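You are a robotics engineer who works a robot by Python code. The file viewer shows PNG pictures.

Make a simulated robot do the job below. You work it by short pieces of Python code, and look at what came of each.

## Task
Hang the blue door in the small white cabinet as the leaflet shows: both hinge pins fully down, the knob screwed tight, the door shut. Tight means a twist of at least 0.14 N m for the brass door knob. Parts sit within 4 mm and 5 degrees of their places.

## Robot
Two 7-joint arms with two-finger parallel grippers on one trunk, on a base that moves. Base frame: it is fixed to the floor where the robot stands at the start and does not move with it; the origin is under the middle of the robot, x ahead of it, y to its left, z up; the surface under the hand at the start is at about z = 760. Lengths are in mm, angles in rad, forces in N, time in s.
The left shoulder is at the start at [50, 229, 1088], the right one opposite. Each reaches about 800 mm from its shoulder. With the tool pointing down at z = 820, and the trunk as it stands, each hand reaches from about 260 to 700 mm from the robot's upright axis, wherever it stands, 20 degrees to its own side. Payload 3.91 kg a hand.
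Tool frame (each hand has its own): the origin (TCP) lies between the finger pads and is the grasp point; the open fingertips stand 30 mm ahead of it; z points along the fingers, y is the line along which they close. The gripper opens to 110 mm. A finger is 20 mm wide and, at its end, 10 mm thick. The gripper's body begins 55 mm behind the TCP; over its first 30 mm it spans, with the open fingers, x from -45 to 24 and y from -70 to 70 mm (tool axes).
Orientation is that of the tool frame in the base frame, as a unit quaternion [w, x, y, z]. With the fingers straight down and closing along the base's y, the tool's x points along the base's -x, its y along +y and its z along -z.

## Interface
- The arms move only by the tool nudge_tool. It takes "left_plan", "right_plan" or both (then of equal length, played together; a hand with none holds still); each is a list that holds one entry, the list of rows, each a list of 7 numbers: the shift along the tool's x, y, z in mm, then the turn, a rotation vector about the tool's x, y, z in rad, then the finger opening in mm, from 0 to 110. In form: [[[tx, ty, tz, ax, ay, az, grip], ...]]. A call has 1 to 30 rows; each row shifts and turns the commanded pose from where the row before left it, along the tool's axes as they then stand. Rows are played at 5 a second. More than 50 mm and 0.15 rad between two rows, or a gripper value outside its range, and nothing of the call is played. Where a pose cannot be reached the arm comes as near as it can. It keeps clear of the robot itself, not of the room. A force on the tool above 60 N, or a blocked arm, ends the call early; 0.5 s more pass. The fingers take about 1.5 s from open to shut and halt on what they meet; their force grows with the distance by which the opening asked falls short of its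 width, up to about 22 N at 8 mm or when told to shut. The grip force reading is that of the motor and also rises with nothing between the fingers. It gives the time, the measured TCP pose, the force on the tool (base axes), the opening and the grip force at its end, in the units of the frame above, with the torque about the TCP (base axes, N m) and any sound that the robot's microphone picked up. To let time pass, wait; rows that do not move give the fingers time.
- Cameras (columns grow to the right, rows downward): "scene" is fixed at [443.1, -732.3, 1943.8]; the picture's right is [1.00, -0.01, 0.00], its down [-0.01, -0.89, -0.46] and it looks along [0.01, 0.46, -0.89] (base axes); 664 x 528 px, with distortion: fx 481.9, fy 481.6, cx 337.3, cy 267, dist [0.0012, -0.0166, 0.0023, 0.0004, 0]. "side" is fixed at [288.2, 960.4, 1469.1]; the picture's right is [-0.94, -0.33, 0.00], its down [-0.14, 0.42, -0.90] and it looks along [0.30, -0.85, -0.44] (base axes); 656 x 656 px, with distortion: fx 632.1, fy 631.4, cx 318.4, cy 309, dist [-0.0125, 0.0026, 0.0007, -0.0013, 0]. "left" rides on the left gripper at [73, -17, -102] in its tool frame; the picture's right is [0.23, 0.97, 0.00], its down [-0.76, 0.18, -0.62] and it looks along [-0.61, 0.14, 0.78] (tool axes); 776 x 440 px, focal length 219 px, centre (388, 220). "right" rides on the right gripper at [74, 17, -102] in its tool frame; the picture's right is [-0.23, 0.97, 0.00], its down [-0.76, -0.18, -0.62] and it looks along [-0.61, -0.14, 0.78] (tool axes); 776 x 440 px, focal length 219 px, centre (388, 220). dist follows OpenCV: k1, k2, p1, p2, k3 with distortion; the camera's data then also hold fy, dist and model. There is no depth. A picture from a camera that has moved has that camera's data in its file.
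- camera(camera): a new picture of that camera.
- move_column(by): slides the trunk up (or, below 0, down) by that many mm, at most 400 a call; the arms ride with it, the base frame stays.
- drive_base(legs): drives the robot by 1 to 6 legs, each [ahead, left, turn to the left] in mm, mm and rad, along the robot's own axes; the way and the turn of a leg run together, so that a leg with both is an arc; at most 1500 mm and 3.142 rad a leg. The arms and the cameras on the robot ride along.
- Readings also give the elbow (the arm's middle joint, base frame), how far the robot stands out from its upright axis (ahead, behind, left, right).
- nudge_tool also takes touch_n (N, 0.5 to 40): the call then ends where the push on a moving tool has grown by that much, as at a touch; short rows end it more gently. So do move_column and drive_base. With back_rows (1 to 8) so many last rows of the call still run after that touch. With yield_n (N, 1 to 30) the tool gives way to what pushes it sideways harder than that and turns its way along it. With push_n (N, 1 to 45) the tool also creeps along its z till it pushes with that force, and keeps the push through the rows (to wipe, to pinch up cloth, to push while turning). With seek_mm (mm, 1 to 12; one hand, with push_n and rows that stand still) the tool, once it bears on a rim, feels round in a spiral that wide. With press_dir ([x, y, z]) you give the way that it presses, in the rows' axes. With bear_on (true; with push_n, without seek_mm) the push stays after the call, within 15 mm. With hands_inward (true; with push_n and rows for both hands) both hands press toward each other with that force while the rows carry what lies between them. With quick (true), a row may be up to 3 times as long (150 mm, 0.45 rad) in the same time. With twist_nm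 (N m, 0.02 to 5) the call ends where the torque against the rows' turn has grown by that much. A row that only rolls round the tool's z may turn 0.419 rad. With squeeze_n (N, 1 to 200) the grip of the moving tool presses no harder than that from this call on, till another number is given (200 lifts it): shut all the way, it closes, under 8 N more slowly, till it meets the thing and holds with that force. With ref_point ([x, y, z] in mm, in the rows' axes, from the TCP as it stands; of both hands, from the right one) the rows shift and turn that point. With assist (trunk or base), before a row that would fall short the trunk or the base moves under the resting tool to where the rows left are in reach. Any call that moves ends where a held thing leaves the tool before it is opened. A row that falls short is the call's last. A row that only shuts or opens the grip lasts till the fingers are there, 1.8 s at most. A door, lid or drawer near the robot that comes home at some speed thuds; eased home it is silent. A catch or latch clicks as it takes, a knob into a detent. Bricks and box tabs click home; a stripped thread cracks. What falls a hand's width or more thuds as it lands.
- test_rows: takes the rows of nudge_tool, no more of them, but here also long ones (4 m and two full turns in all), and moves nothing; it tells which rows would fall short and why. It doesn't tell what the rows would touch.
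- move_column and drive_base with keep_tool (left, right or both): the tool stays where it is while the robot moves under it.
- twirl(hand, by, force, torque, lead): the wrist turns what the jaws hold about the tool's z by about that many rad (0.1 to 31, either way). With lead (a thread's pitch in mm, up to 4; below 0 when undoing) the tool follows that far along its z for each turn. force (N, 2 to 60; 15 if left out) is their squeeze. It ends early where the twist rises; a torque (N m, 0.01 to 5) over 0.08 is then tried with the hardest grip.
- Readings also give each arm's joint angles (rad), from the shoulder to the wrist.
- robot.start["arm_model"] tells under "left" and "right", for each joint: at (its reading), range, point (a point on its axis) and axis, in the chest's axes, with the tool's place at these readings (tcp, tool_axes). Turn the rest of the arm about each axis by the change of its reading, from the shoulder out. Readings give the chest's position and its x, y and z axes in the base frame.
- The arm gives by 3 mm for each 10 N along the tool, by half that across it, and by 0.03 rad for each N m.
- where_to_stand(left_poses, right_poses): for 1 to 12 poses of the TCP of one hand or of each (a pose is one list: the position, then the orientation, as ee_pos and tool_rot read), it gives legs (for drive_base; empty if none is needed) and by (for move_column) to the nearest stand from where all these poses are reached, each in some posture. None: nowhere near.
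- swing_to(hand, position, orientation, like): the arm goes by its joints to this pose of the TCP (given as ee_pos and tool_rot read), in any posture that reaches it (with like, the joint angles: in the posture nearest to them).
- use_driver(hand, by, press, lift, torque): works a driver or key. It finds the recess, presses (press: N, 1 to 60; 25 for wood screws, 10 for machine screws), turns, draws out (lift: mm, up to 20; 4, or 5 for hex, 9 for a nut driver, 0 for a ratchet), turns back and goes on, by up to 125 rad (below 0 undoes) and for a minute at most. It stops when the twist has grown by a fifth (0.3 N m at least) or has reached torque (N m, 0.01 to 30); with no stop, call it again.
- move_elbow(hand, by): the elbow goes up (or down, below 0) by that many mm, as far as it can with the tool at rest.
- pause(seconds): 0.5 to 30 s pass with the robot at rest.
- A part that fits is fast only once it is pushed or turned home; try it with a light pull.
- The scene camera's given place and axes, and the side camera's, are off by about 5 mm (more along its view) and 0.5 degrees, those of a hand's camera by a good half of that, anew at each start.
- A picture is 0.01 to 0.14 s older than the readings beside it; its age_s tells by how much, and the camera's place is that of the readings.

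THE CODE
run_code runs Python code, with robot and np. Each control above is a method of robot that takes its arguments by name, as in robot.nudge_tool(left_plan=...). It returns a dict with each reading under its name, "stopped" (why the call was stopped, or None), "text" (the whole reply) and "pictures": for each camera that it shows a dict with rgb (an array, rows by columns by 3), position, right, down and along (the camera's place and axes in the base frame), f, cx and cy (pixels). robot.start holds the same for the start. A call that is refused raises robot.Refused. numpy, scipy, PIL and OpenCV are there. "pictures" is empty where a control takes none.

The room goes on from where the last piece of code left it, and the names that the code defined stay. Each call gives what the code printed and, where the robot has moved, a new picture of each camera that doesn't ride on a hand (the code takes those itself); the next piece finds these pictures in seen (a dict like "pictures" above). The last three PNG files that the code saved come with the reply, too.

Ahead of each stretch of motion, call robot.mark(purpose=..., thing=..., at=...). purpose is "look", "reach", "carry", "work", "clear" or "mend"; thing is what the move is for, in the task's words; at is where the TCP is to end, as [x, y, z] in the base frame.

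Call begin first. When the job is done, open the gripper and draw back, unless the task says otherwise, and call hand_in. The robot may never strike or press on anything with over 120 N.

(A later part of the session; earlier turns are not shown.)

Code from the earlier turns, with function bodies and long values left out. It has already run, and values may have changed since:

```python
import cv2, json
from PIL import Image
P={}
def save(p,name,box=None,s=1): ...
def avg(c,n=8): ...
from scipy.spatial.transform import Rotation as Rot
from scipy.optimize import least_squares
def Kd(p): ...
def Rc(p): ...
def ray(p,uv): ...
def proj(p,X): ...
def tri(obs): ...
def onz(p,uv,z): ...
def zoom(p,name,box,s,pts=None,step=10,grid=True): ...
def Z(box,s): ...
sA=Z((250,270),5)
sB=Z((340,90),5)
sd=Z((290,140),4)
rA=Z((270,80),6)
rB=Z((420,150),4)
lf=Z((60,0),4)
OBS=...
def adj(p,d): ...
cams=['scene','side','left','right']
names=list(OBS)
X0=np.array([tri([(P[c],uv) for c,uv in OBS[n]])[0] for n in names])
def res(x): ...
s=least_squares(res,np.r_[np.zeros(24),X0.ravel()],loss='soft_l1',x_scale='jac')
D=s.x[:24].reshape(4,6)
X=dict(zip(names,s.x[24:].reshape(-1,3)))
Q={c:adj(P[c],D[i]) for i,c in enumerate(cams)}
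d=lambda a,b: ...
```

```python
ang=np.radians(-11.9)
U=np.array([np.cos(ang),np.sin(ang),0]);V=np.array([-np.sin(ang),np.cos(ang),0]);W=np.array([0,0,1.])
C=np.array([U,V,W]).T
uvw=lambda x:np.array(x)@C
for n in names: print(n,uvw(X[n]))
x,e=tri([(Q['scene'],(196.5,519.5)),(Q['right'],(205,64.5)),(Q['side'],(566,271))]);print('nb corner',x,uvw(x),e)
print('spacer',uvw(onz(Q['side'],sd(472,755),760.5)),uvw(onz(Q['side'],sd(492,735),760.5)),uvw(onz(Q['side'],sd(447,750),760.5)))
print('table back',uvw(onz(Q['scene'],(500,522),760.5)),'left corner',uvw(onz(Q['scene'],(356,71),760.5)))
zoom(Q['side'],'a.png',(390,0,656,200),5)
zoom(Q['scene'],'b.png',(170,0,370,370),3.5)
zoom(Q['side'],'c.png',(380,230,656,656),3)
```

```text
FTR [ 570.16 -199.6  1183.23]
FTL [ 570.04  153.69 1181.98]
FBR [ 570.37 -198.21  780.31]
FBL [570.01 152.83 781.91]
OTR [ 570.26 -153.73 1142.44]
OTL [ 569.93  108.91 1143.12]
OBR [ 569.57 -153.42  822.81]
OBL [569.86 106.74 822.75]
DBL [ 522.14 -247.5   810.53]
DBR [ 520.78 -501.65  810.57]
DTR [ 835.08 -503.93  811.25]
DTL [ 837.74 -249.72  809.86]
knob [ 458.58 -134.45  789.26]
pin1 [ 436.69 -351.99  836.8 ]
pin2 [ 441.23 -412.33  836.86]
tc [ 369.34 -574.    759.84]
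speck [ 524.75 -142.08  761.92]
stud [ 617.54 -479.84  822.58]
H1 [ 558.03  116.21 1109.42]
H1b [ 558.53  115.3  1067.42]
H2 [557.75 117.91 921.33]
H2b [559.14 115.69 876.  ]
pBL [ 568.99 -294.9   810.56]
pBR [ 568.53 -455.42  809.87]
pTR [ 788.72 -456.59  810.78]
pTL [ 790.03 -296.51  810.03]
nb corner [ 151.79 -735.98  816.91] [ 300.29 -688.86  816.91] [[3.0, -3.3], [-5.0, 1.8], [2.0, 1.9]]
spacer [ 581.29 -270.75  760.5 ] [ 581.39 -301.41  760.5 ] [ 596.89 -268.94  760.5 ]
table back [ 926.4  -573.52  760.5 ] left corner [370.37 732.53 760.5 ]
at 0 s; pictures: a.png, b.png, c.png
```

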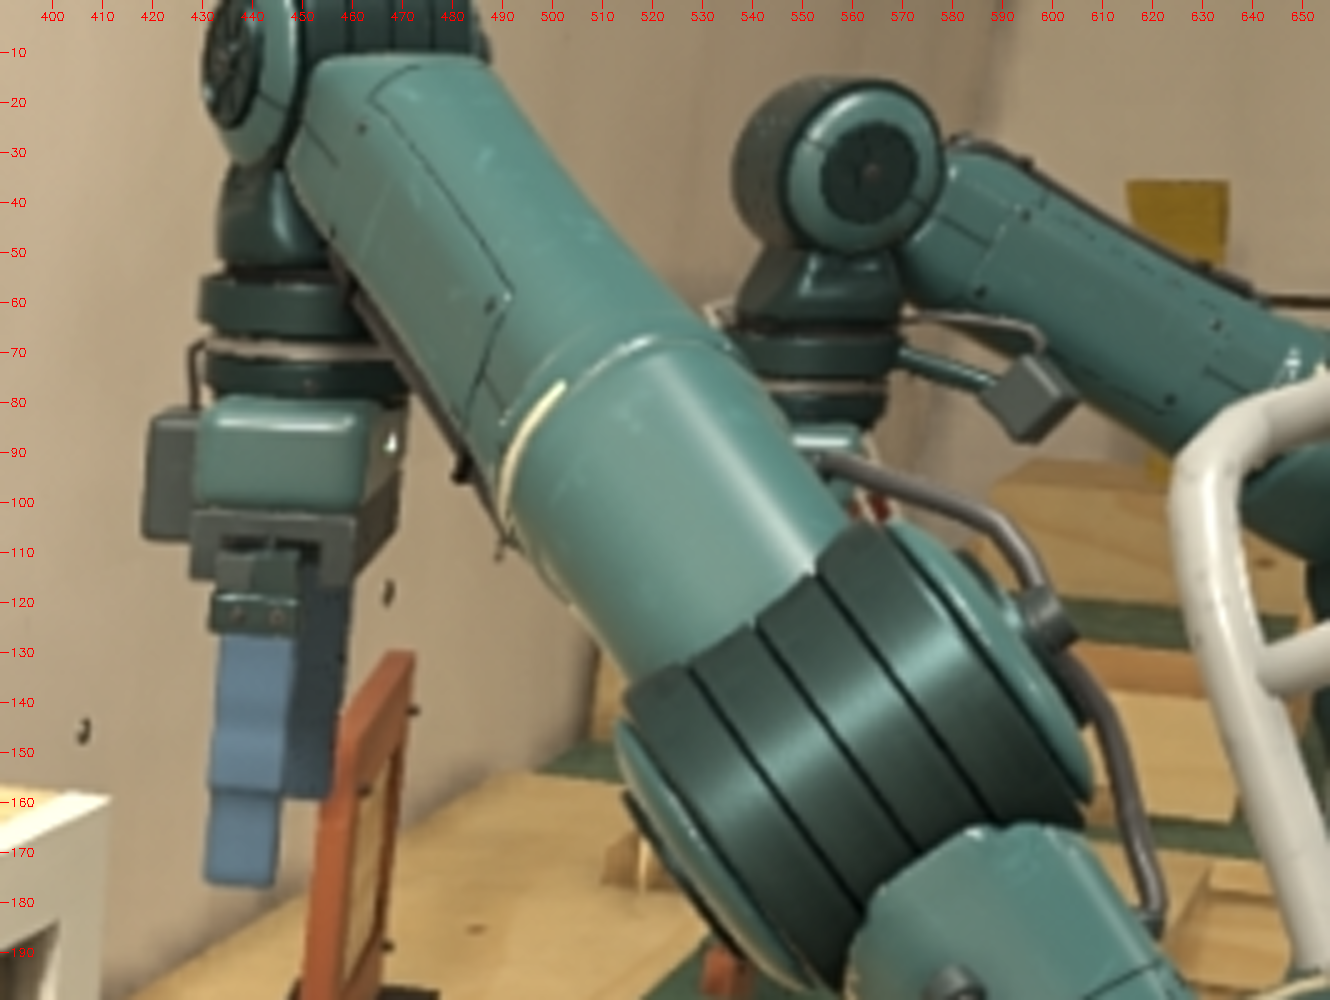

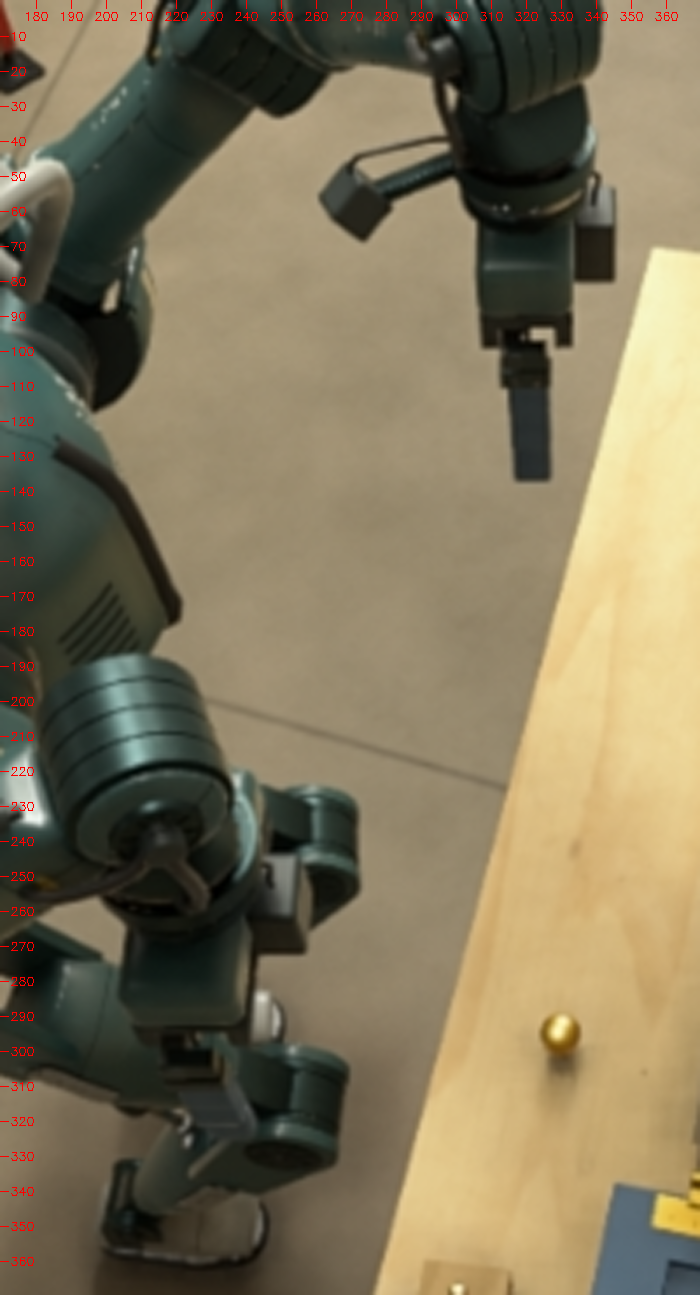

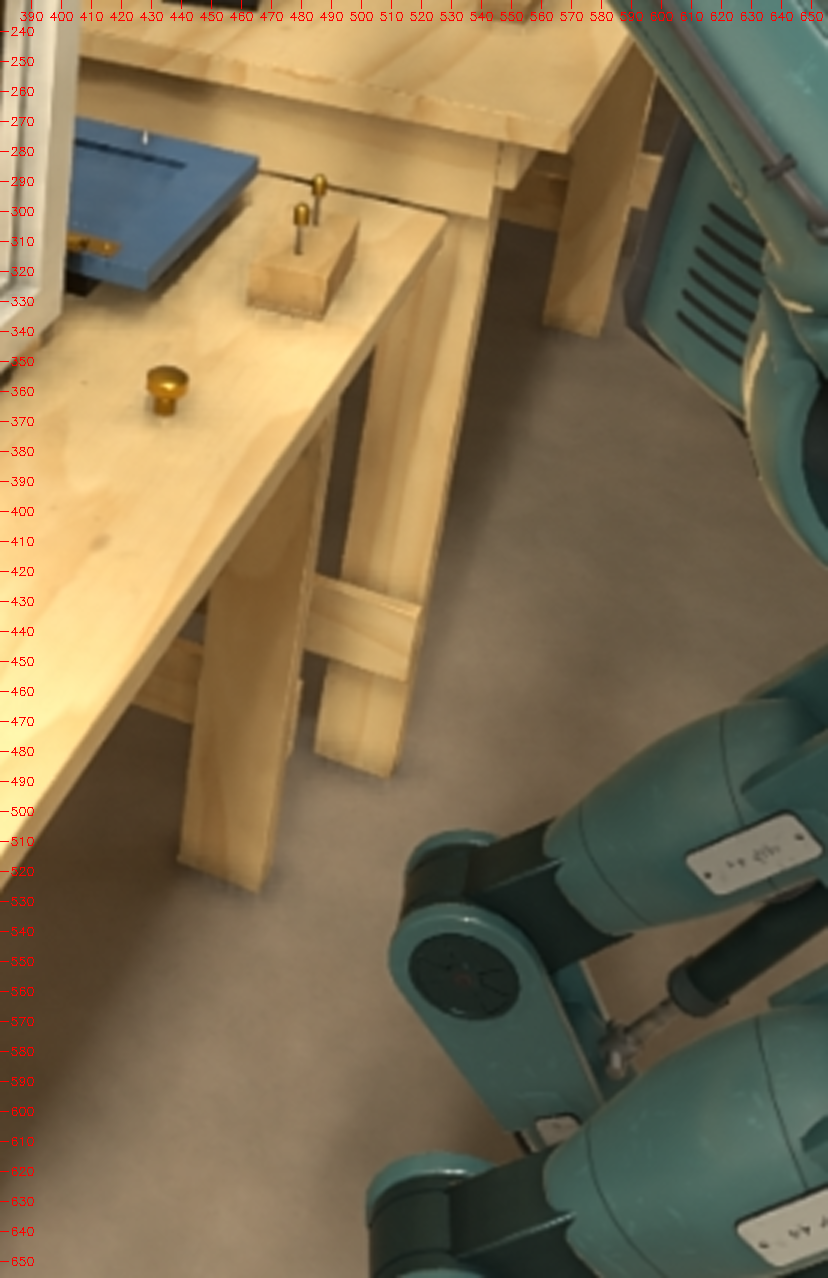

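```python
zoom(Q['right'],'a.png',(0,40,340,330),4)
zoom(Q['side'],'b.png',(390,120,610,340),6)
zoom(Q['scene'],'c.png',(170,430,530,528),4)
```

```text
at 0 s; pictures: a.png, b.png, c.png
```

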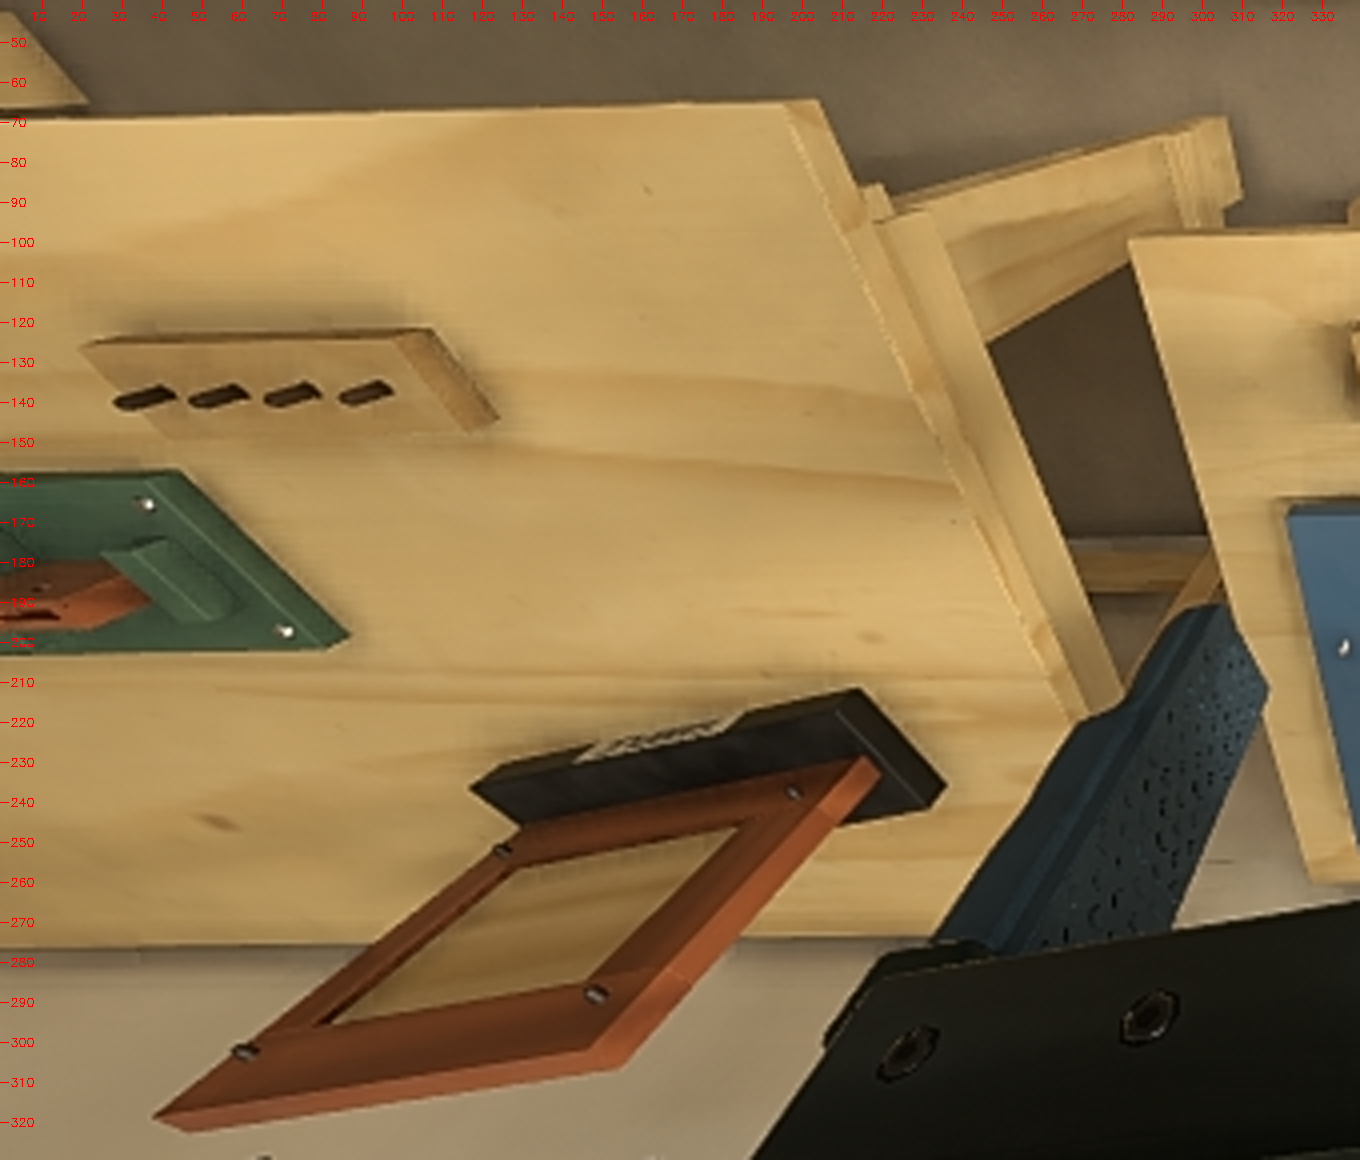

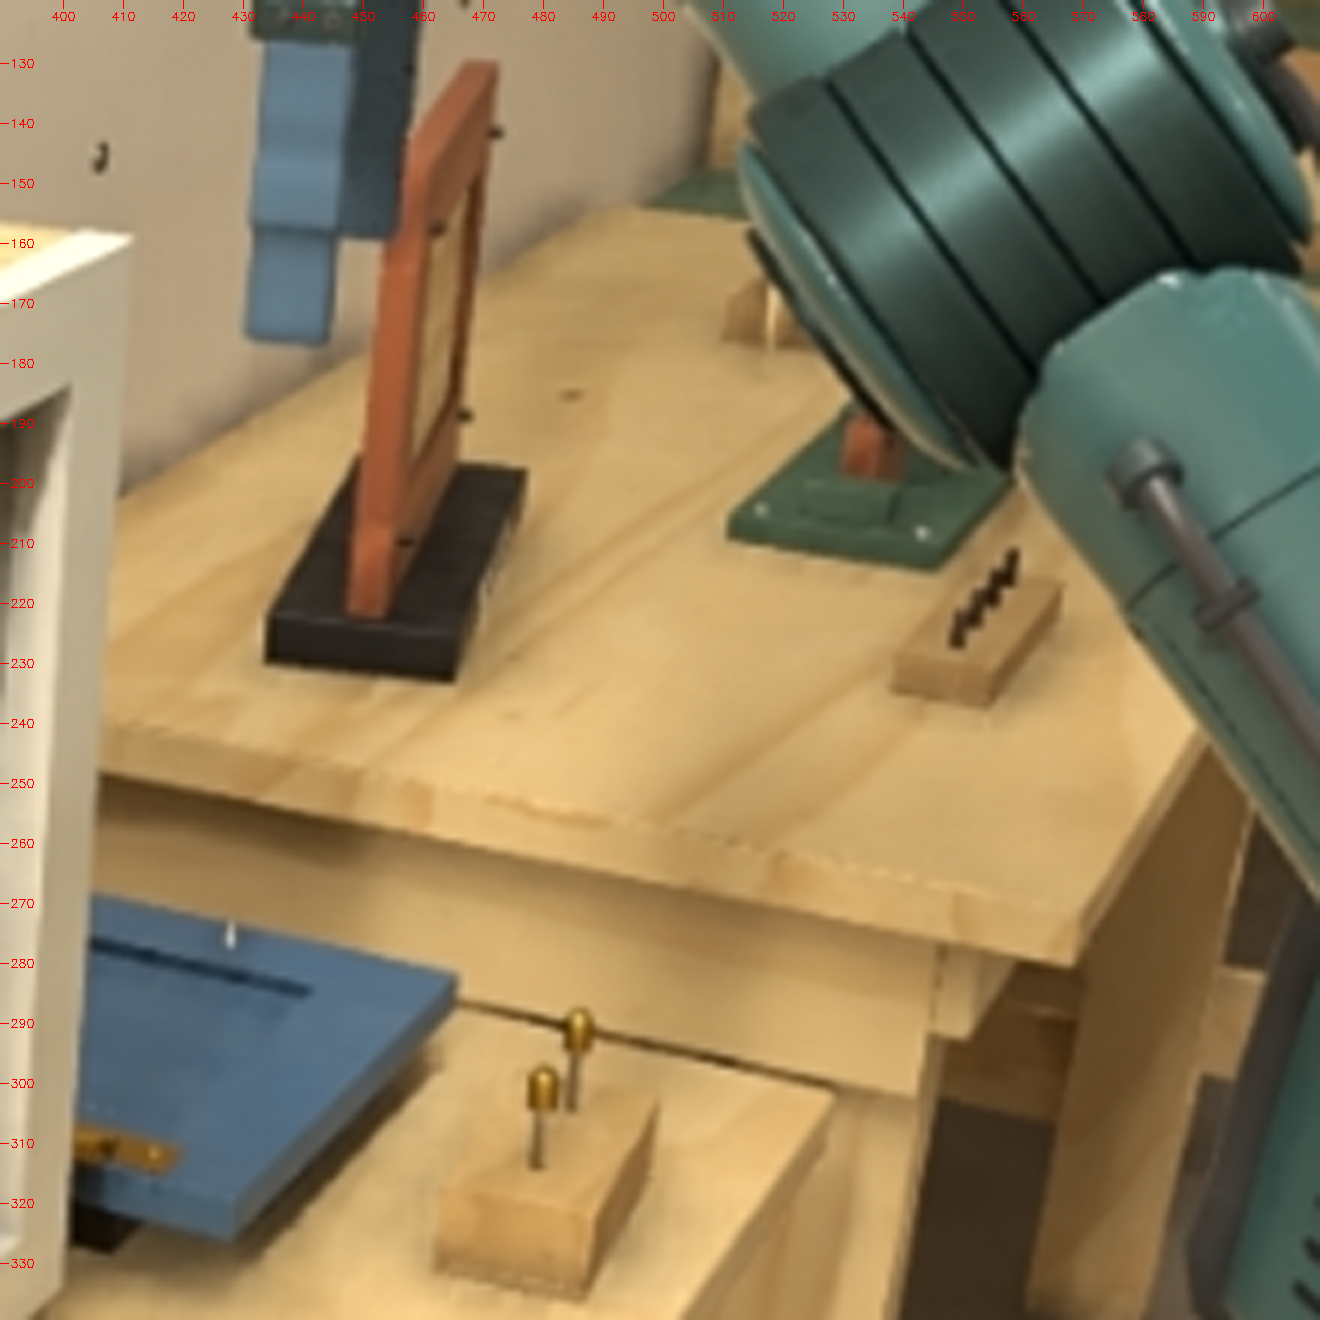

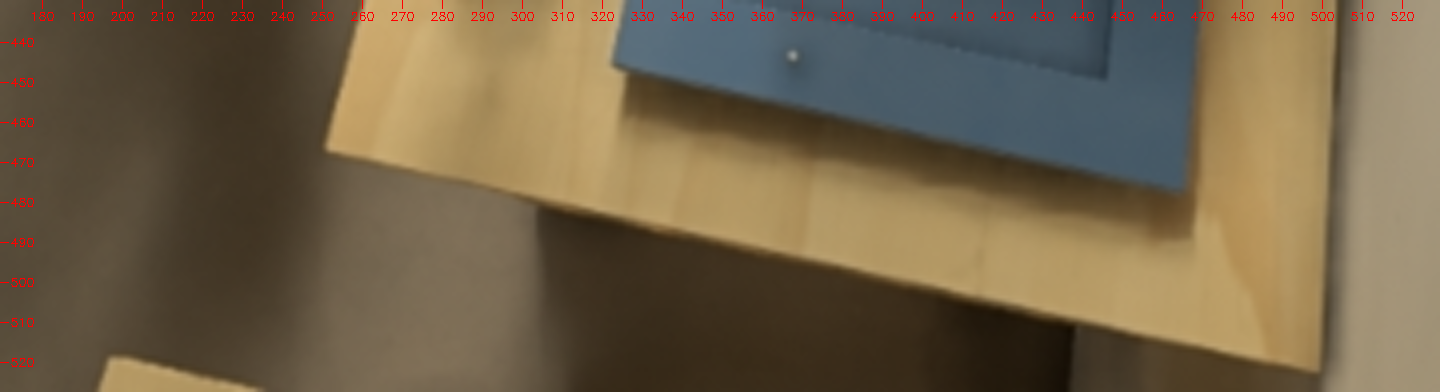

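```python
a=Z((0,40),4);b=Z((390,120),6);c=Z((170,430),4)
def T(obs): 
    x,e=tri([(Q[k],uv) for k,uv in obs]);return uvw(x),e
print('nb',T([('right',a(783,101)),('side',b(1080,920)),('scene',c(108,355))]))
print('frame base corner',T([('right',a(860,688)),('side',b(455,683))]))
print('frame base corner2',T([('right',a(947,785)),('side',b(265,662))]))
print('frame top',T([('right',a(600,1045)),('side',b(432,150))]))
print('block',T([('right',a(432,329)),('side',b(990,707))]))
print('leg1',uvw(onz(Q['side'],(465.5,526.5),0)),uvw(onz(Q['side'],(439,516),0)),'leg2',uvw(onz(Q['side'],(509.5,488.5),0)))
print('door low corner',T([('right',rA(900,511)),('side',b(236,1241)),('left',lf(725,284))]))
print('pin block', T([('right',rA(722,226)),('side',b(595,1210)),('scene',sA(206,450))]), T([('right',rA(408,258)),('side',b(660,1100)),('scene',sA(168,703))]),T([('right',rA(730,382)),('side',b(437,1187)),('scene',sA(328,466))]))
AM=robot.start['arm_model']
def fk(hand,q,full=False):
    m=AM[hand];R=np.eye(3);t=np.zeros(3);pts=[];axs=[]
    for i in range(7):
        p=np.array(m['point'][i]);ax=np.array(m['axis'][i]);ax=ax/np.linalg.norm(ax)
        pts.append(R@p+t);axs.append(R@ax)
        Ri=Rot.from_rotvec(ax*(q[i]-m['at'][i])).as_matrix()
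        t=R@(p-Ri@p)+t;R=R@Ri
    tcp=R@np.array(m['tcp'])+t;Rt=R@np.array(m['tool_axes']).T
    return (tcp,Rt,np.array(pts),np.array(axs)) if full else (tcp,Rt)
for h in ['left','right']:
    t,R,p,ax=fk(h,np.zeros(7),True);print(h,t,R,p,ax,sep='\n')
```

```text
nb (array([ 296.94, -694.6 ,  816.85]), [[0.7, -0.6], [0.1, -0.5], [0.5, 0.6]])
frame base corner (array([ 636.78, -829.35,  826.73]), [[-0.1, -0.5], [-0.4, -0.3]])
frame base corner2 (array([ 732.66, -810.38,  826.19]), [[0.0, -0.2], [-0.2, -0.2]])
frame top (array([ 667.05, -808.82, 1094.66]), [[-0.6, 2.0], [0.5, 1.2]])
block (array([ 392.65, -941.69,  824.26]), [[-0.6, -0.8], [-0.6, -0.1]])
leg1 [ 432.06 -499.95    0.  ] [ 519.51 -499.97    0.  ] leg2 [ 361.6  -741.02    0.  ]
door low corner (array([ 522.02, -247.96,  792.98]), [[-0.1, -0.3], [-0.8, -0.4], [0.0, -0.5]])
pin block (array([ 403.46, -324.68,  802.73]), [[-0.5, 0.2], [0.0, 0.2], [0.1, -0.4]]) (array([ 413.43, -444.23,  798.96]), [[-0.1, 0.3], [-0.3, 0.1], [-0.4, -0.0]]) (array([ 463.67, -320.82,  798.83]), [[0.2, 0.3], [0.7, 0.1], [0.5, 0.1]])
left
[  50.15  228.92 -800.08]
[[-1. -0.  0.]
 [-0.  1. -0.]
 [-0. -0. -1.]]
[[  50.    164.6     0.  ]
 [  50.    229.      0.  ]
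 [  50.05  229.03  -93.01]
 [  70.07  228.96 -310.03]
 [  50.14  228.97 -406.07]
 [  50.15  228.97 -610.08]
 [  50.18  228.9  -665.08]]
[[ 0. -1.  0.]
 [ 1.  0.  0.]
 [-0.  0.  1.]
 [-0. -1.  0.]
 [-0.  0.  1.]
 [-0. -1.  0.]
 [-0.  0.  1.]]
right
[  50.02 -229.07 -799.99]
[[-1. -0. -0.]
 [-0.  1. -0.]
 [ 0. -0. -1.]]
[[  50.   -164.6     0.  ]
 [  50.   -229.      0.  ]
 [  49.99 -229.    -93.03]
 [  70.04 -229.01 -310.04]
 [  50.08 -229.07 -406.  ]
 [  50.02 -229.14 -609.99]
 [  50.03 -229.12 -664.99]]
[[ 0. -1.  0.]
 [-1.  0. -0.]
 [ 0. -0. -1.]
 [ 0. -1.  0.]
 [ 0. -0. -1.]
 [ 0. -1.  0.]
 [-0. -0. -1.]]
at 0 s; pictures: none, as the robot has not moved
```

```python
import time
rad=np.radians
def Rx(a): return Rot.from_rotvec([a,0,0]).as_matrix()
def Ry(a): return Rot.from_rotvec([0,a,0]).as_matrix()
def Rz(a): return Rot.from_rotvec([0,0,a]).as_matrix()
def HT(R,t):
    M=np.eye(4);M[:3,:3]=R;M[:3,3]=t;return M
inv=np.linalg.inv
TC=HT(C,[0,0,0])  # uvw -> base
LIM=np.array(AM['left']['range'])
def rx(a):c,s=np.cos(a),np.sin(a);return np.array([[1,0,0],[0,c,-s],[0,s,c]])
def ry(a):c,s=np.cos(a),np.sin(a);return np.array([[c,0,s],[0,1,0],[-s,0,c]])
def rz(a):c,s=np.cos(a),np.sin(a);return np.array([[c,-s,0],[s,c,0],[0,0,1]])
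R0=np.diag([-1.,1,-1])
def FK(h,q):
    s=1 if h=='left' else -1
    S=np.array([50,229*s,0.]);R=ry(-q[0])@rx(s*q[1])@rz(s*q[2]);E=S+R@[20,0,-310]
    R=R@ry(-q[3]);Wr=E+R@[-20,0,-300];R=R@rz(s*q[4])@ry(-q[5])@rz(s*q[6])
    return HT(R@R0,Wr+R@[0,0,-190]),S,E,Wr
print(FK('left',AM['left']['at'])[0],FK('right',AM['right']['at'])[0])
wrap=lambda a:(a+np.pi)%(2*np.pi)-np.pi
def IKall(h,T,n=48):
    s=1 if h=='left' else -1
    S=np.array([50,229*s,0.]);Wr=T[:3,3]-190*T[:3,2];d=Wr-S;L=np.linalg.norm(d)
    l1=np.hypot(20,310);l2=np.hypot(20,300);c=(L*L-l1*l1-l2*l2)/(2*l1*l2)
    if abs(c)>1: return []
    q4=np.arccos(c)+np.arctan2(20,310)+np.arctan2(20,300)
    w0=np.array([20,0,-310.])+ry(-q4)@[-20,0,-300];a0=w0/L;b0=np.array([0,1.,0]);F0=np.c_[a0,b0,np.cross(a0,b0)]
    a=d/L;b=np.cross([0,0,1.],a);b/=np.linalg.norm(b);cc=np.cross(a,b);out=[]
    for ph in np.linspace(-np.pi,np.pi,n,endpoint=False):
        bb=b*np.cos(ph)+cc*np.sin(ph);R=np.c_[a,bb,np.cross(a,bb)]@F0.T
        x=np.arcsin(-R[1,2]);y=np.arctan2(R[0,2],R[2,2]);z=np.arctan2(R[1,0],R[1,1])
        M=(R@ry(-q4)).T@T[:3,:3]@R0
        be=np.arccos(np.clip(M[2,2],-1,1));al=np.arctan2(M[1,2],M[0,2]);ga=np.arctan2(M[2,1],-M[2,0])
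        for (y_,x_,z_) in [(y,x,z),(y+np.pi,np.pi-x,z+np.pi)]:
            for (a_,b_,g_) in [(al,be,ga),(al+np.pi,-be,ga+np.pi)]:
                q=wrap(np.array([-y_,s*x_,s*z_,q4,s*a_,-b_,s*g_]))
                m=min((q-LIM[:,0]).min(),(LIM[:,1]-q).min())
                if m>0: out.append((m,s*ph,q,S+R@[20,0,-310],Wr))
    return out
# door frame: origin on hinge axis at door-bottom level, axes like u,v,w when shut
def grip_in_door(psi,hgt=140,dep=21):
    z=np.array([0,np.cos(psi),np.sin(psi)]);y=np.array([-1.,0,0]);x=np.cross(y,z)
    return HT(np.c_[x,y,z],[21,-265+dep,hgt])
Dflat=HT(Rz(rad(-0.42))@Ry(np.pi/2),[522.4,-236.5,822.5])
def door_tilt(beta):
    pv=np.array([680,-270,792.5]);R=Rx(-beta);return HT(R,pv-R@pv)@Dflat
HAX=np.array([558.2,116.,825.3])
def door_open(th,off=(0,0,0)): return HT(Rz(-th),HAX+off)
def pin_tool(p,yaw,tilt,a=4):
    z=np.array([np.cos(tilt),0,-np.sin(tilt)]);x=np.array([-np.sin(tilt),0,-np.cos(tilt)]);R=Rz(yaw)@np.c_[x,np.cross(z,x),z]
    return HT(R,np.array(p)-(30-a)*R[:,2])
G=grip_in_door(rad(25))
keys={'Rgrasp':('right',door_tilt(rad(9.5))@G),'Rup':('right',door_open(rad(10),(-70,-340,60))@G),'Rfin':('right',door_open(rad(20))@G),
'Lpin':('left',pin_tool([436.7,-352,837],rad(-35),rad(20))),'Ltop':('left',pin_tool([558,116,1185],rad(10),rad(20))),'Llow':('left',pin_tool([558,116,928],rad(0),rad(20))),
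'Rpin':('right',pin_tool([441,-412,837],rad(30),rad(20))),'Rlow':('right',pin_tool([558,116,928],rad(5),rad(20))),
'Rknob':('right',pin_tool([458,-134,785],rad(30),rad(90))),'Rstud':('right',pin_tool([545,-126,922],0,0)),'Lknob':('left',pin_tool([458,-134,785],0,rad(90))),'Lstud':('left',pin_tool([545,-126,922],0,0))}
def evalstand(bu,bv,hd,z,keys=keys):
    B=HT(Rz(hd),[bu,bv,z])
    for k,(h,Tt) in keys.items():
        sol=[o for o in IKall(h,inv(B)@Tt) if np.hypot(*o[3][:2])>230 and 0.2<o[1]<2]
        if not sol: print(k,'none');continue
        o=max(sol,key=lambda o:min(o[0],.5)-.2*abs(o[1]-1))
        print(k,round(o[0],2),'sw',round(o[1],2),o[2],'E',(B@np.r_[o[3],1])[:3].round(),'W',(B@np.r_[o[4],1])[:3].round())
print(keys['Rgrasp'][1])
for st in [(40,-220,0,1088),(60,-150,0,1088),(30,-250,rad(11.9),1088)]:
    print(st);evalstand(*st)
```

```text
[[ -1.    -0.     0.   415.63]
 [ -0.     1.    -0.   -31.72]
 [ -0.    -0.    -1.   176.37]
 [  0.     0.     0.     1.  ]] [[  -1.     -0.      0.    277.93]
 [  -0.      1.     -0.   -391.93]
 [  -0.     -0.     -1.    137.63]
 [   0.      0.      0.      1.  ]]
[[  -0.9    -0.      0.43  660.61]
 [   0.42    0.17    0.89 -477.13]
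 [  -0.07    0.99   -0.15  836.29]
 [   0.      0.      0.      1.  ]]
(40, -220, 0, 1088)
Rgrasp 0.58 sw 0.92 [ 0.78  0.61 -0.59  0.85  2.29 -1.15 -0.14] E [ 284. -619.  914.] W [ 579. -646.  865.]
Rup 0.75 sw 1.05 [ 0.19  0.94 -0.17  1.76 -0.19  1.11  1.53] E [ 144. -697.  910.] W [ 437. -638.  945.]
Rfin 0.8 sw 1.05 [ 0.8   0.4  -1.27  1.69  0.75  0.41  0.13] E [ 304. -553.  888.] W [ 436. -282.  885.]
Lpin 0.47 sw 1.05 [ 0.86  0.23 -1.63  2.05 -0.3  -1.25  1.31] E [321.  60. 887.] W [ 270. -236.  911.]
Ltop 0.36 sw 1.05 [ 1.33  1.1  -0.62  2.15  0.8  -1.58  0.86] E [ 239.  281. 1068.] W [ 358.   81. 1259.]
Llow 0.26 sw 1.05 [-0.    0.98 -0.04  2.25  0.31 -0.9   0.76] E [109. 266. 914.] W [ 355.  116. 1002.]
Rpin 0.11 sw 1.05 [-0.47  0.83 -0.06  2.4   0.49 -0.48  0.2 ] E [  13. -676.  891.] W [ 265. -513.  911.]
Rlow none
Rknob 0.39 sw 1.31 [ 1.27 -0.01 -1.49  1.4   1.26 -1.6   0.87] E [ 386. -426.  997.] W [ 458. -134. 1001.]
Rstud 0.38 sw 0.92 [ 0.83 -0.02 -1.45  1.69 -0.73 -1.59  1.39] E [ 321. -424.  881.] W [ 329. -126.  922.]
Lknob 0.56 sw 1.57 [ 1.41  0.53 -1.66  1.83  1.4  -1.44  1.32] E [ 364.  148. 1043.] W [ 458. -134. 1001.]
Lstud 0.35 sw 1.05 [ 0.71  0.59 -1.31  2.17 -0.7  -1.42  1.41] E [269. 167. 889.] W [ 329. -126.  922.]
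(60, -150, 0, 1088)
Rgrasp 0.57 sw 0.92 [ 0.77  0.68 -0.51  0.73  2.29 -1.33 -0.19] E [ 295. -567.  924.] W [ 579. -646.  865.]
Rup 0.7 sw 1.05 [ 0.04  0.97  0.05  1.66 -0.18  1.31  1.61] E [ 138. -635.  914.] W [ 437. -638.  945.]
Rfin 0.65 sw 1.05 [ 0.66  0.6  -1.13  1.86  0.5   0.41  0.38] E [ 279. -539.  883.] W [ 436. -282.  885.]
Lpin 0.39 sw 0.92 [ 0.79 -0.01 -1.61  1.87 -0.34 -1.3   1.26] E [329.  56. 869.] W [ 270. -236.  911.]
Ltop 0.25 sw 1.18 [ 1.54  0.97 -0.84  2.24  0.77 -1.75  1.05] E [ 298.  326. 1095.] W [ 358.   81. 1259.]
Llow 0.13 sw 1.05 [ 0.19  0.96 -0.36  2.39  0.1  -1.12  0.96] E [163. 329. 911.] W [ 355.  116. 1002.]
Rpin 0.16 sw 1.05 [-0.69  0.65  0.34  2.35  1.25 -0.55 -0.56] E [ -29. -572.  888.] W [ 265. -513.  911.]
Rlow none
Rknob 0.57 sw 1.57 [ 1.43  0.22 -1.69  1.69  1.42 -1.44  0.96] E [ 413. -428. 1043.] W [ 458. -134. 1001.]
Rstud 0.48 sw 0.79 [ 0.66  0.18 -1.34  1.96  2.31  1.53 -1.87] E [ 304. -416.  848.] W [ 329. -126.  922.]
Lknob 0.57 sw 1.57 [ 1.43  0.33 -1.69  1.77  1.4  -1.44  1.46] E [ 407.  159. 1043.] W [ 458. -134. 1001.]
Lstud 0.43 sw 0.92 [ 0.71  0.36 -1.38  2.08 -0.77 -1.55  1.34] E [308. 169. 866.] W [ 329. -126.  922.]
(30, -250, np.float64(0.20769418098732523), 1088)
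Rgrasp 0.63 sw 0.92 [ 0.43  0.78 -0.25  1.13  2.23 -1.06 -0.04] E [ 280. -651.  893.] W [ 579. -646.  865.]
Rup 0.6 sw 1.05 [-0.26  0.91  0.29  1.92 -0.21  1.06  1.53] E [ 148. -712.  903.] W [ 437. -638.  945.]
Rfin 0.72 sw 1.05 [ 0.71  0.54 -1.16  1.79  1.01  0.4  -0.17] E [ 337. -566.  885.] W [ 436. -282.  885.]
Lpin 0.54 sw 1.05 [ 0.87  0.17 -1.62  1.97 -0.22 -1.06  1.21] E [256.  64. 889.] W [ 270. -236.  911.]
Ltop 0.59 sw 1.05 [ 1.42  0.85 -0.78  1.93  0.76 -1.42  0.76] E [ 195.  248. 1070.] W [ 358.   81. 1259.]
Llow 0.5 sw 1.05 [ 0.51  0.91 -0.54  2.02  0.4  -0.81  0.69] E [ 93. 240. 923.] W [ 355.  116. 1002.]
Rpin 0.01 sw 1.05 [-0.75  0.67  0.16  2.5   0.33 -0.46  0.28] E [  19. -686.  899.] W [ 265. -513.  911.]
Rlow none
Rknob 0.48 sw 1.44 [ 1.34  0.17 -1.56  1.49 -1.79  1.53 -2.13] E [ 427. -433. 1019.] W [ 458. -134. 1001.]
Rstud 0.43 sw 0.65 [ 0.64  0.03 -1.2   1.72 -0.93 -1.55  1.25] E [ 310. -415.  843.] W [ 329. -126.  922.]
Lknob 0.57 sw 1.57 [ 1.43  0.32 -1.66  1.61  1.43 -1.44  1.1 ] E [ 306.  122. 1043.] W [ 458. -134. 1001.]
Lstud 0.49 sw 1.05 [ 0.79  0.47 -1.33  2.02 -0.63 -1.21  1.42] E [208. 148. 891.] W [ 329. -126.  922.]
at 0 s; pictures: none, as the robot has not moved
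```

```python
def show(k,st,keys=keys):
    B=HT(Rz(st[2]),[st[0],st[1],st[3]]);h,Tt=keys[k];print(k)
    for o in sorted(IKall(h,inv(B)@Tt,24),key=lambda o:(o[2][5]>0,o[1])):
        if 0.4<o[1]<2.5 and o[2][0]>-1.1: print('  ',round(o[0],2),'sw',round(o[1],2),o[2],'E',(B@np.r_[o[3],1])[:3].round())
for k in ['Rgrasp','Rup','Rfin']: show(k,(40,-210,rad(11.9),1088))
print([ (round(o[1],2),o[2]) for o in IKall('right',FK('right',AM['right']['at'])[0],96) if np.abs(o[2]-AM['right']['at']).max()<.1])
print([ (round(o[1],2),o[2]) for o in IKall('left',FK('left',np.array(AM['left']['at'])*.99)[0],96) if np.abs(o[2]-AM['left']['at']).max()<.1])
def pose7(T):
    M=TC@T;q=Rot.from_matrix(M[:3,:3]).as_quat();return [float(x) for x in list(M[:3,3])+[q[3],q[0],q[1],q[2]]]
r=robot.where_to_stand(left_poses=[pose7(t) for k,(h,t) in keys.items() if h=='left'],right_poses=[pose7(keys[k][1]) for k in ['Rgrasp','Rup','Rfin','Rknob','Rstud']]);print(r['text'])
```

```text
Rgrasp
   0.67 sw 0.52 [ 0.4   0.61  0.17  1.08  1.88 -1.34  0.03] E [ 286. -577.  864.]
   0.75 sw 0.79 [ 0.39  0.75 -0.04  1.08  2.12 -1.21 -0.03] E [ 282. -607.  884.]
   0.48 sw 1.05 [ 0.42  0.88 -0.29  1.08  2.38 -1.1  -0.12] E [ 282. -633.  910.]
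   0.2 sw 1.31 [ 0.51  1.   -0.6   1.08  2.66 -1.03 -0.25] E [ 288. -651.  941.]
   0.17 sw 2.09 [ 1.29  1.12 -1.96  1.08 -2.69 -1.02 -0.72] E [ 333. -658. 1038.]
   0.17 sw 2.36 [ 1.52  1.04 -2.39  1.08 -2.4  -1.1  -0.85] E [ 354. -644. 1064.]
   0.11 sw 1.31 [ 0.51  1.   -0.6   1.08 -0.48  1.03  2.89] E [ 288. -651.  941.]
   0.26 sw 1.57 [ 0.7   1.09 -0.99  1.08 -0.17  0.98  2.74] E [ 299. -662.  974.]
   0.43 sw 1.83 [ 0.98  1.13 -1.46  1.08  0.14  0.98  2.57] E [ 315. -665. 1007.]
   0.58 sw 2.09 [ 1.29  1.12 -1.96  1.08  0.45  1.02  2.42] E [ 333. -658. 1038.]
   0.17 sw 2.36 [ 1.52  1.04 -2.39  1.08  0.74  1.1   2.29] E [ 354. -644. 1064.]
Rup
   0.36 sw 0.52 [-0.08  0.53  0.58  1.87  2.5  -1.36 -1.15] E [ 165. -587.  826.]
   0.16 sw 0.79 [-0.21  0.71  0.5   1.87  2.71 -1.25 -1.34] E [ 148. -635.  860.]
   0.22 sw 1.83 [ 1.81  1.7  -2.26  1.87 -2.64 -1.27 -2.23] E [ 180. -731. 1070.]
   0.41 sw 2.09 [ 0.14  1.72 -0.75  1.87 -2.45 -1.39 -2.41] E [ 210. -724. 1122.]
   0.44 sw 2.36 [-0.36  1.9  -0.43  1.87 -2.28 -1.54 -2.56] E [ 245. -704. 1167.]
   0.65 sw 0.52 [-0.08  0.53  0.58  1.87 -0.64  1.36  1.99] E [ 165. -587.  826.]
   0.65 sw 0.79 [-0.21  0.71  0.5   1.87 -0.44  1.25  1.8 ] E [ 148. -635.  860.]
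   0.65 sw 1.05 [-0.35  0.89  0.44  1.87 -0.21  1.18  1.58] E [ 141. -675.  905.]
   0.65 sw 1.31 [-0.5   1.08  0.4   1.87  0.04  1.16  1.35] E [ 144. -706.  957.]
   0.43 sw 1.57 [-0.72  1.27  0.45  1.87  0.28  1.19  1.12] E [ 157. -725. 1014.]
   0.31 sw 1.83 [ 1.81  1.7  -2.26  1.87  0.5   1.27  0.91] E [ 180. -731. 1070.]
   0.61 sw 2.09 [ 0.14  1.72 -0.75  1.87  0.69  1.39  0.73] E [ 210. -724. 1122.]
   0.46 sw 2.36 [-0.36  1.9  -0.43  1.87  0.86  1.54  0.58] E [ 245. -704. 1167.]
Rfin
   0.4 sw 0.52 [ 0.26  0.36 -0.58  1.9   2.46 -0.33 -1.87] E [ 246. -502.  808.]
   0.14 sw 1.31 [ 0.86  0.72 -1.39  1.9  -1.91 -0.57  2.86] E [ 360. -570.  930.]
   0.22 sw 1.57 [ 1.14  0.72 -1.73  1.9  -1.7  -0.78  2.78] E [ 393. -563.  982.]
   0.23 sw 1.83 [ 1.4   0.65 -2.05  1.9  -1.54 -0.99  2.77] E [ 418. -543. 1034.]
   0.21 sw 2.09 [ 1.6   0.53 -2.33  1.9  -1.4  -1.21  2.79] E [ 435. -509. 1083.]
   0.02 sw 2.36 [ 1.75  0.37 -2.55  1.9  -1.27 -1.42  2.85] E [ 442. -464. 1125.]
   0.62 sw 0.52 [ 0.26  0.36 -0.58  1.9  -0.68  0.33  1.27] E [ 246. -502.  808.]
   0.62 sw 0.79 [ 0.41  0.52 -0.8   1.9   0.16  0.27  0.55] E [ 284. -538.  840.]
   0.62 sw 1.05 [ 0.61  0.65 -1.07  1.9   0.87  0.38 -0.04] E [ 323. -561.  882.]
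   0.62 sw 1.31 [ 0.86  0.72 -1.39  1.9   1.23  0.57 -0.28] E [ 360. -570.  930.]
   0.62 sw 1.57 [ 1.14  0.72 -1.73  1.9   1.44  0.78 -0.36] E [ 393. -563.  982.]
   0.51 sw 1.83 [ 1.4   0.65 -2.05  1.9   1.6   0.99 -0.37] E [ 418. -543. 1034.]
   0.24 sw 2.09 [ 1.6   0.53 -2.33  1.9   1.74  1.21 -0.35] E [ 435. -509. 1083.]
   0.02 sw 2.36 [ 1.75  0.37 -2.55  1.9   1.87  1.42 -0.3 ] E [ 442. -464. 1125.]
[(np.float64(1.77), array([ 0.26,  2.24,  0.32,  1.71,  2.38, -1.97,  0.33]))]
[(np.float64(2.03), array([ 2.36, -0.08, -1.62,  0.77, -0.86,  2.01, -2.11])), (np.float64(2.09), array([ 2.38, -0.08, -1.67,  0.77, -0.8 ,  1.99, -2.13])), (np.float64(2.16), array([ 2.41, -0.09, -1.73,  0.77, -0.75,  1.97, -2.15]))]
legs: [[0.0, -225.0, 0.0]]
by: -200.0
at 0 s; pictures: scene, side
```

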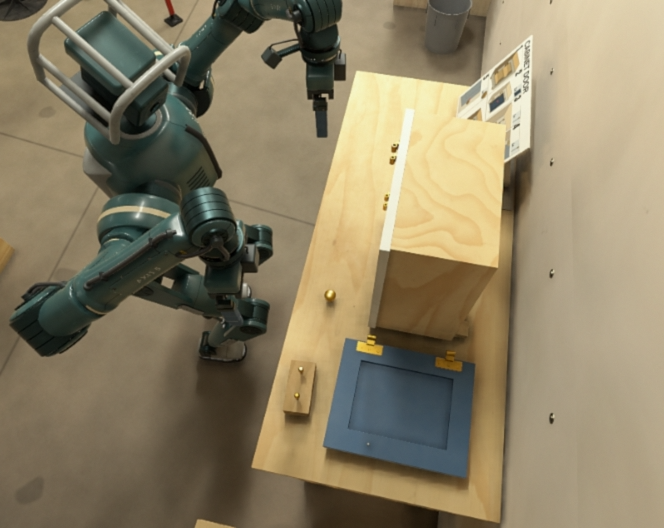

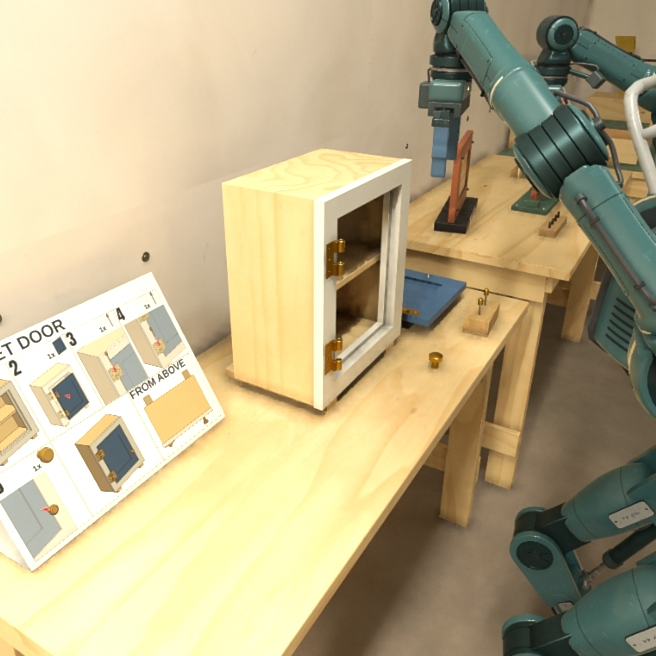

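```python
from scipy.spatial.transform import Slerp, RotationSpline
from scipy.interpolate import CubicSpline, PchipInterpolator
LAST=dict(robot.start)
def upd(r,show=True):
    global LAST
    LAST=r
    if show:
        print('stopped:',r['stopped'],'t',r['time'])
        for h in ['left','right']:
            Tt=cur(h);print(h,'uvw',Tt[:3,3],'z',Tt[:3,2],'F',uvw(r[h+'_ft_force']),'M',uvw(r[h+'_moment']),'w',r[h+'_gripper_width'],r[h+'_finger_force'],'\n   q',np.array(r[h+'_joint angles']),'E',uvw(r[h+'_elbow']).round())
        known=('time','left_','right_','trunk travel','robot x','stands out','chest')
        ex=[l for l in r['text'].split('\n') if not l.startswith(known)]
        if ex: print('\n'.join(ex))
    return r
def cur(h,r=None):
    r=r or LAST;q=r[h+'_tool_rot']
    return inv(TC)@HT(Rot.from_quat([q[1],q[2],q[3],q[0]]).as_matrix(),r[h+'_ee_pos'])
def mark(purpose,thing,T):
    p=T[:3,3] if np.ndim(T)==2 else np.array(T)
    robot.mark(purpose=purpose,thing=thing,at=[float(round(x,1)) for x in C@p])
robot.mark(purpose='reach',thing='blue door',at=[279,-607,1225])
r=upd(robot.drive_base(legs=[[0,-215,0]]));print(r['text'])
def snap(c,n=6):
    ims=[]
    for i in range(n):
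        r=robot.camera(camera=c);p=r['pictures'][c];ims.append(p['rgb'].astype(float))
    p=dict(p);p['rgb']=np.mean(ims,0).round().astype(np.uint8);p['cam']=c
    return p
P1={c:snap(c) for c in cams}
print(robot.camera(camera='left')['text'])
save(P1['left'],'l.png',s=2);save(P1['right'],'r.png',s=2)
```

```text
stopped: None t 2.6
left uvw [ 457.7  -156.48 1264.5 ] z [ 0. -0. -1.] F [ 0.2   0.04 -0.1 ] M [-0.03  0.    0.02] w 110.0 0.2 
   q [ 2.4  -0.09 -1.68  0.78 -0.82  2.01 -2.15] E [ 259.   23. 1314.]
right uvw [ 397.67 -537.45 1226.4 ] z [ 0.  0. -1.] F [-0.2  -0.04 -0.2 ] M [ 0.   -0.01  0.  ] w 110.4 0.0 
   q [ 0.23  2.2   0.39  1.71  2.35 -2.01  0.37] E [ 166. -669. 1273.]
time: 2.6
left_ee_pos: [415.6, -247.5, 1264.5]
left_tool_rot: [0.001, 0.0, 1.0, -0.001]
left_ft_force: [0.2, 0.0, -0.1]
left_moment: [-0.03, 0.01, 0.02]
left_gripper_width: 110.0
left_finger_force: 0.2
left_joint angles: [2.405, -0.086, -1.684, 0.78, -0.819, 2.011, -2.149]
left_elbow: [258.1, -30.6, 1313.5]
right_ee_pos: [278.3, -607.9, 1226.4]
right_tool_rot: [0.0, -0.001, 1.0, 0.0]
right_ft_force: [-0.2, 0.0, -0.2]
right_moment: [0.0, -0.01, 0.0]
right_gripper_width: 110.4
right_finger_force: 0.0
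right_joint angles: [0.229, 2.199, 0.387, 1.707, 2.349, -2.009, 0.372]
right_elbow: [24.5, -689.1, 1273.3]
trunk travel left (down, up): [-308.0, 195.0]
robot x, y, heading: [-0.3, -213.7, -0.001]
stands out: [463.0, 295.0, 295.0, 546.0]
chest position: [0.1, -215.1, 1087.9]
chest axes: [[1.0, 0.0, 0.0], [0.0, 1.0, -0.0005], [0.0, 0.0005, 1.0]]
taken
at 3 s; pictures: scene, side, l.png, r.png
```

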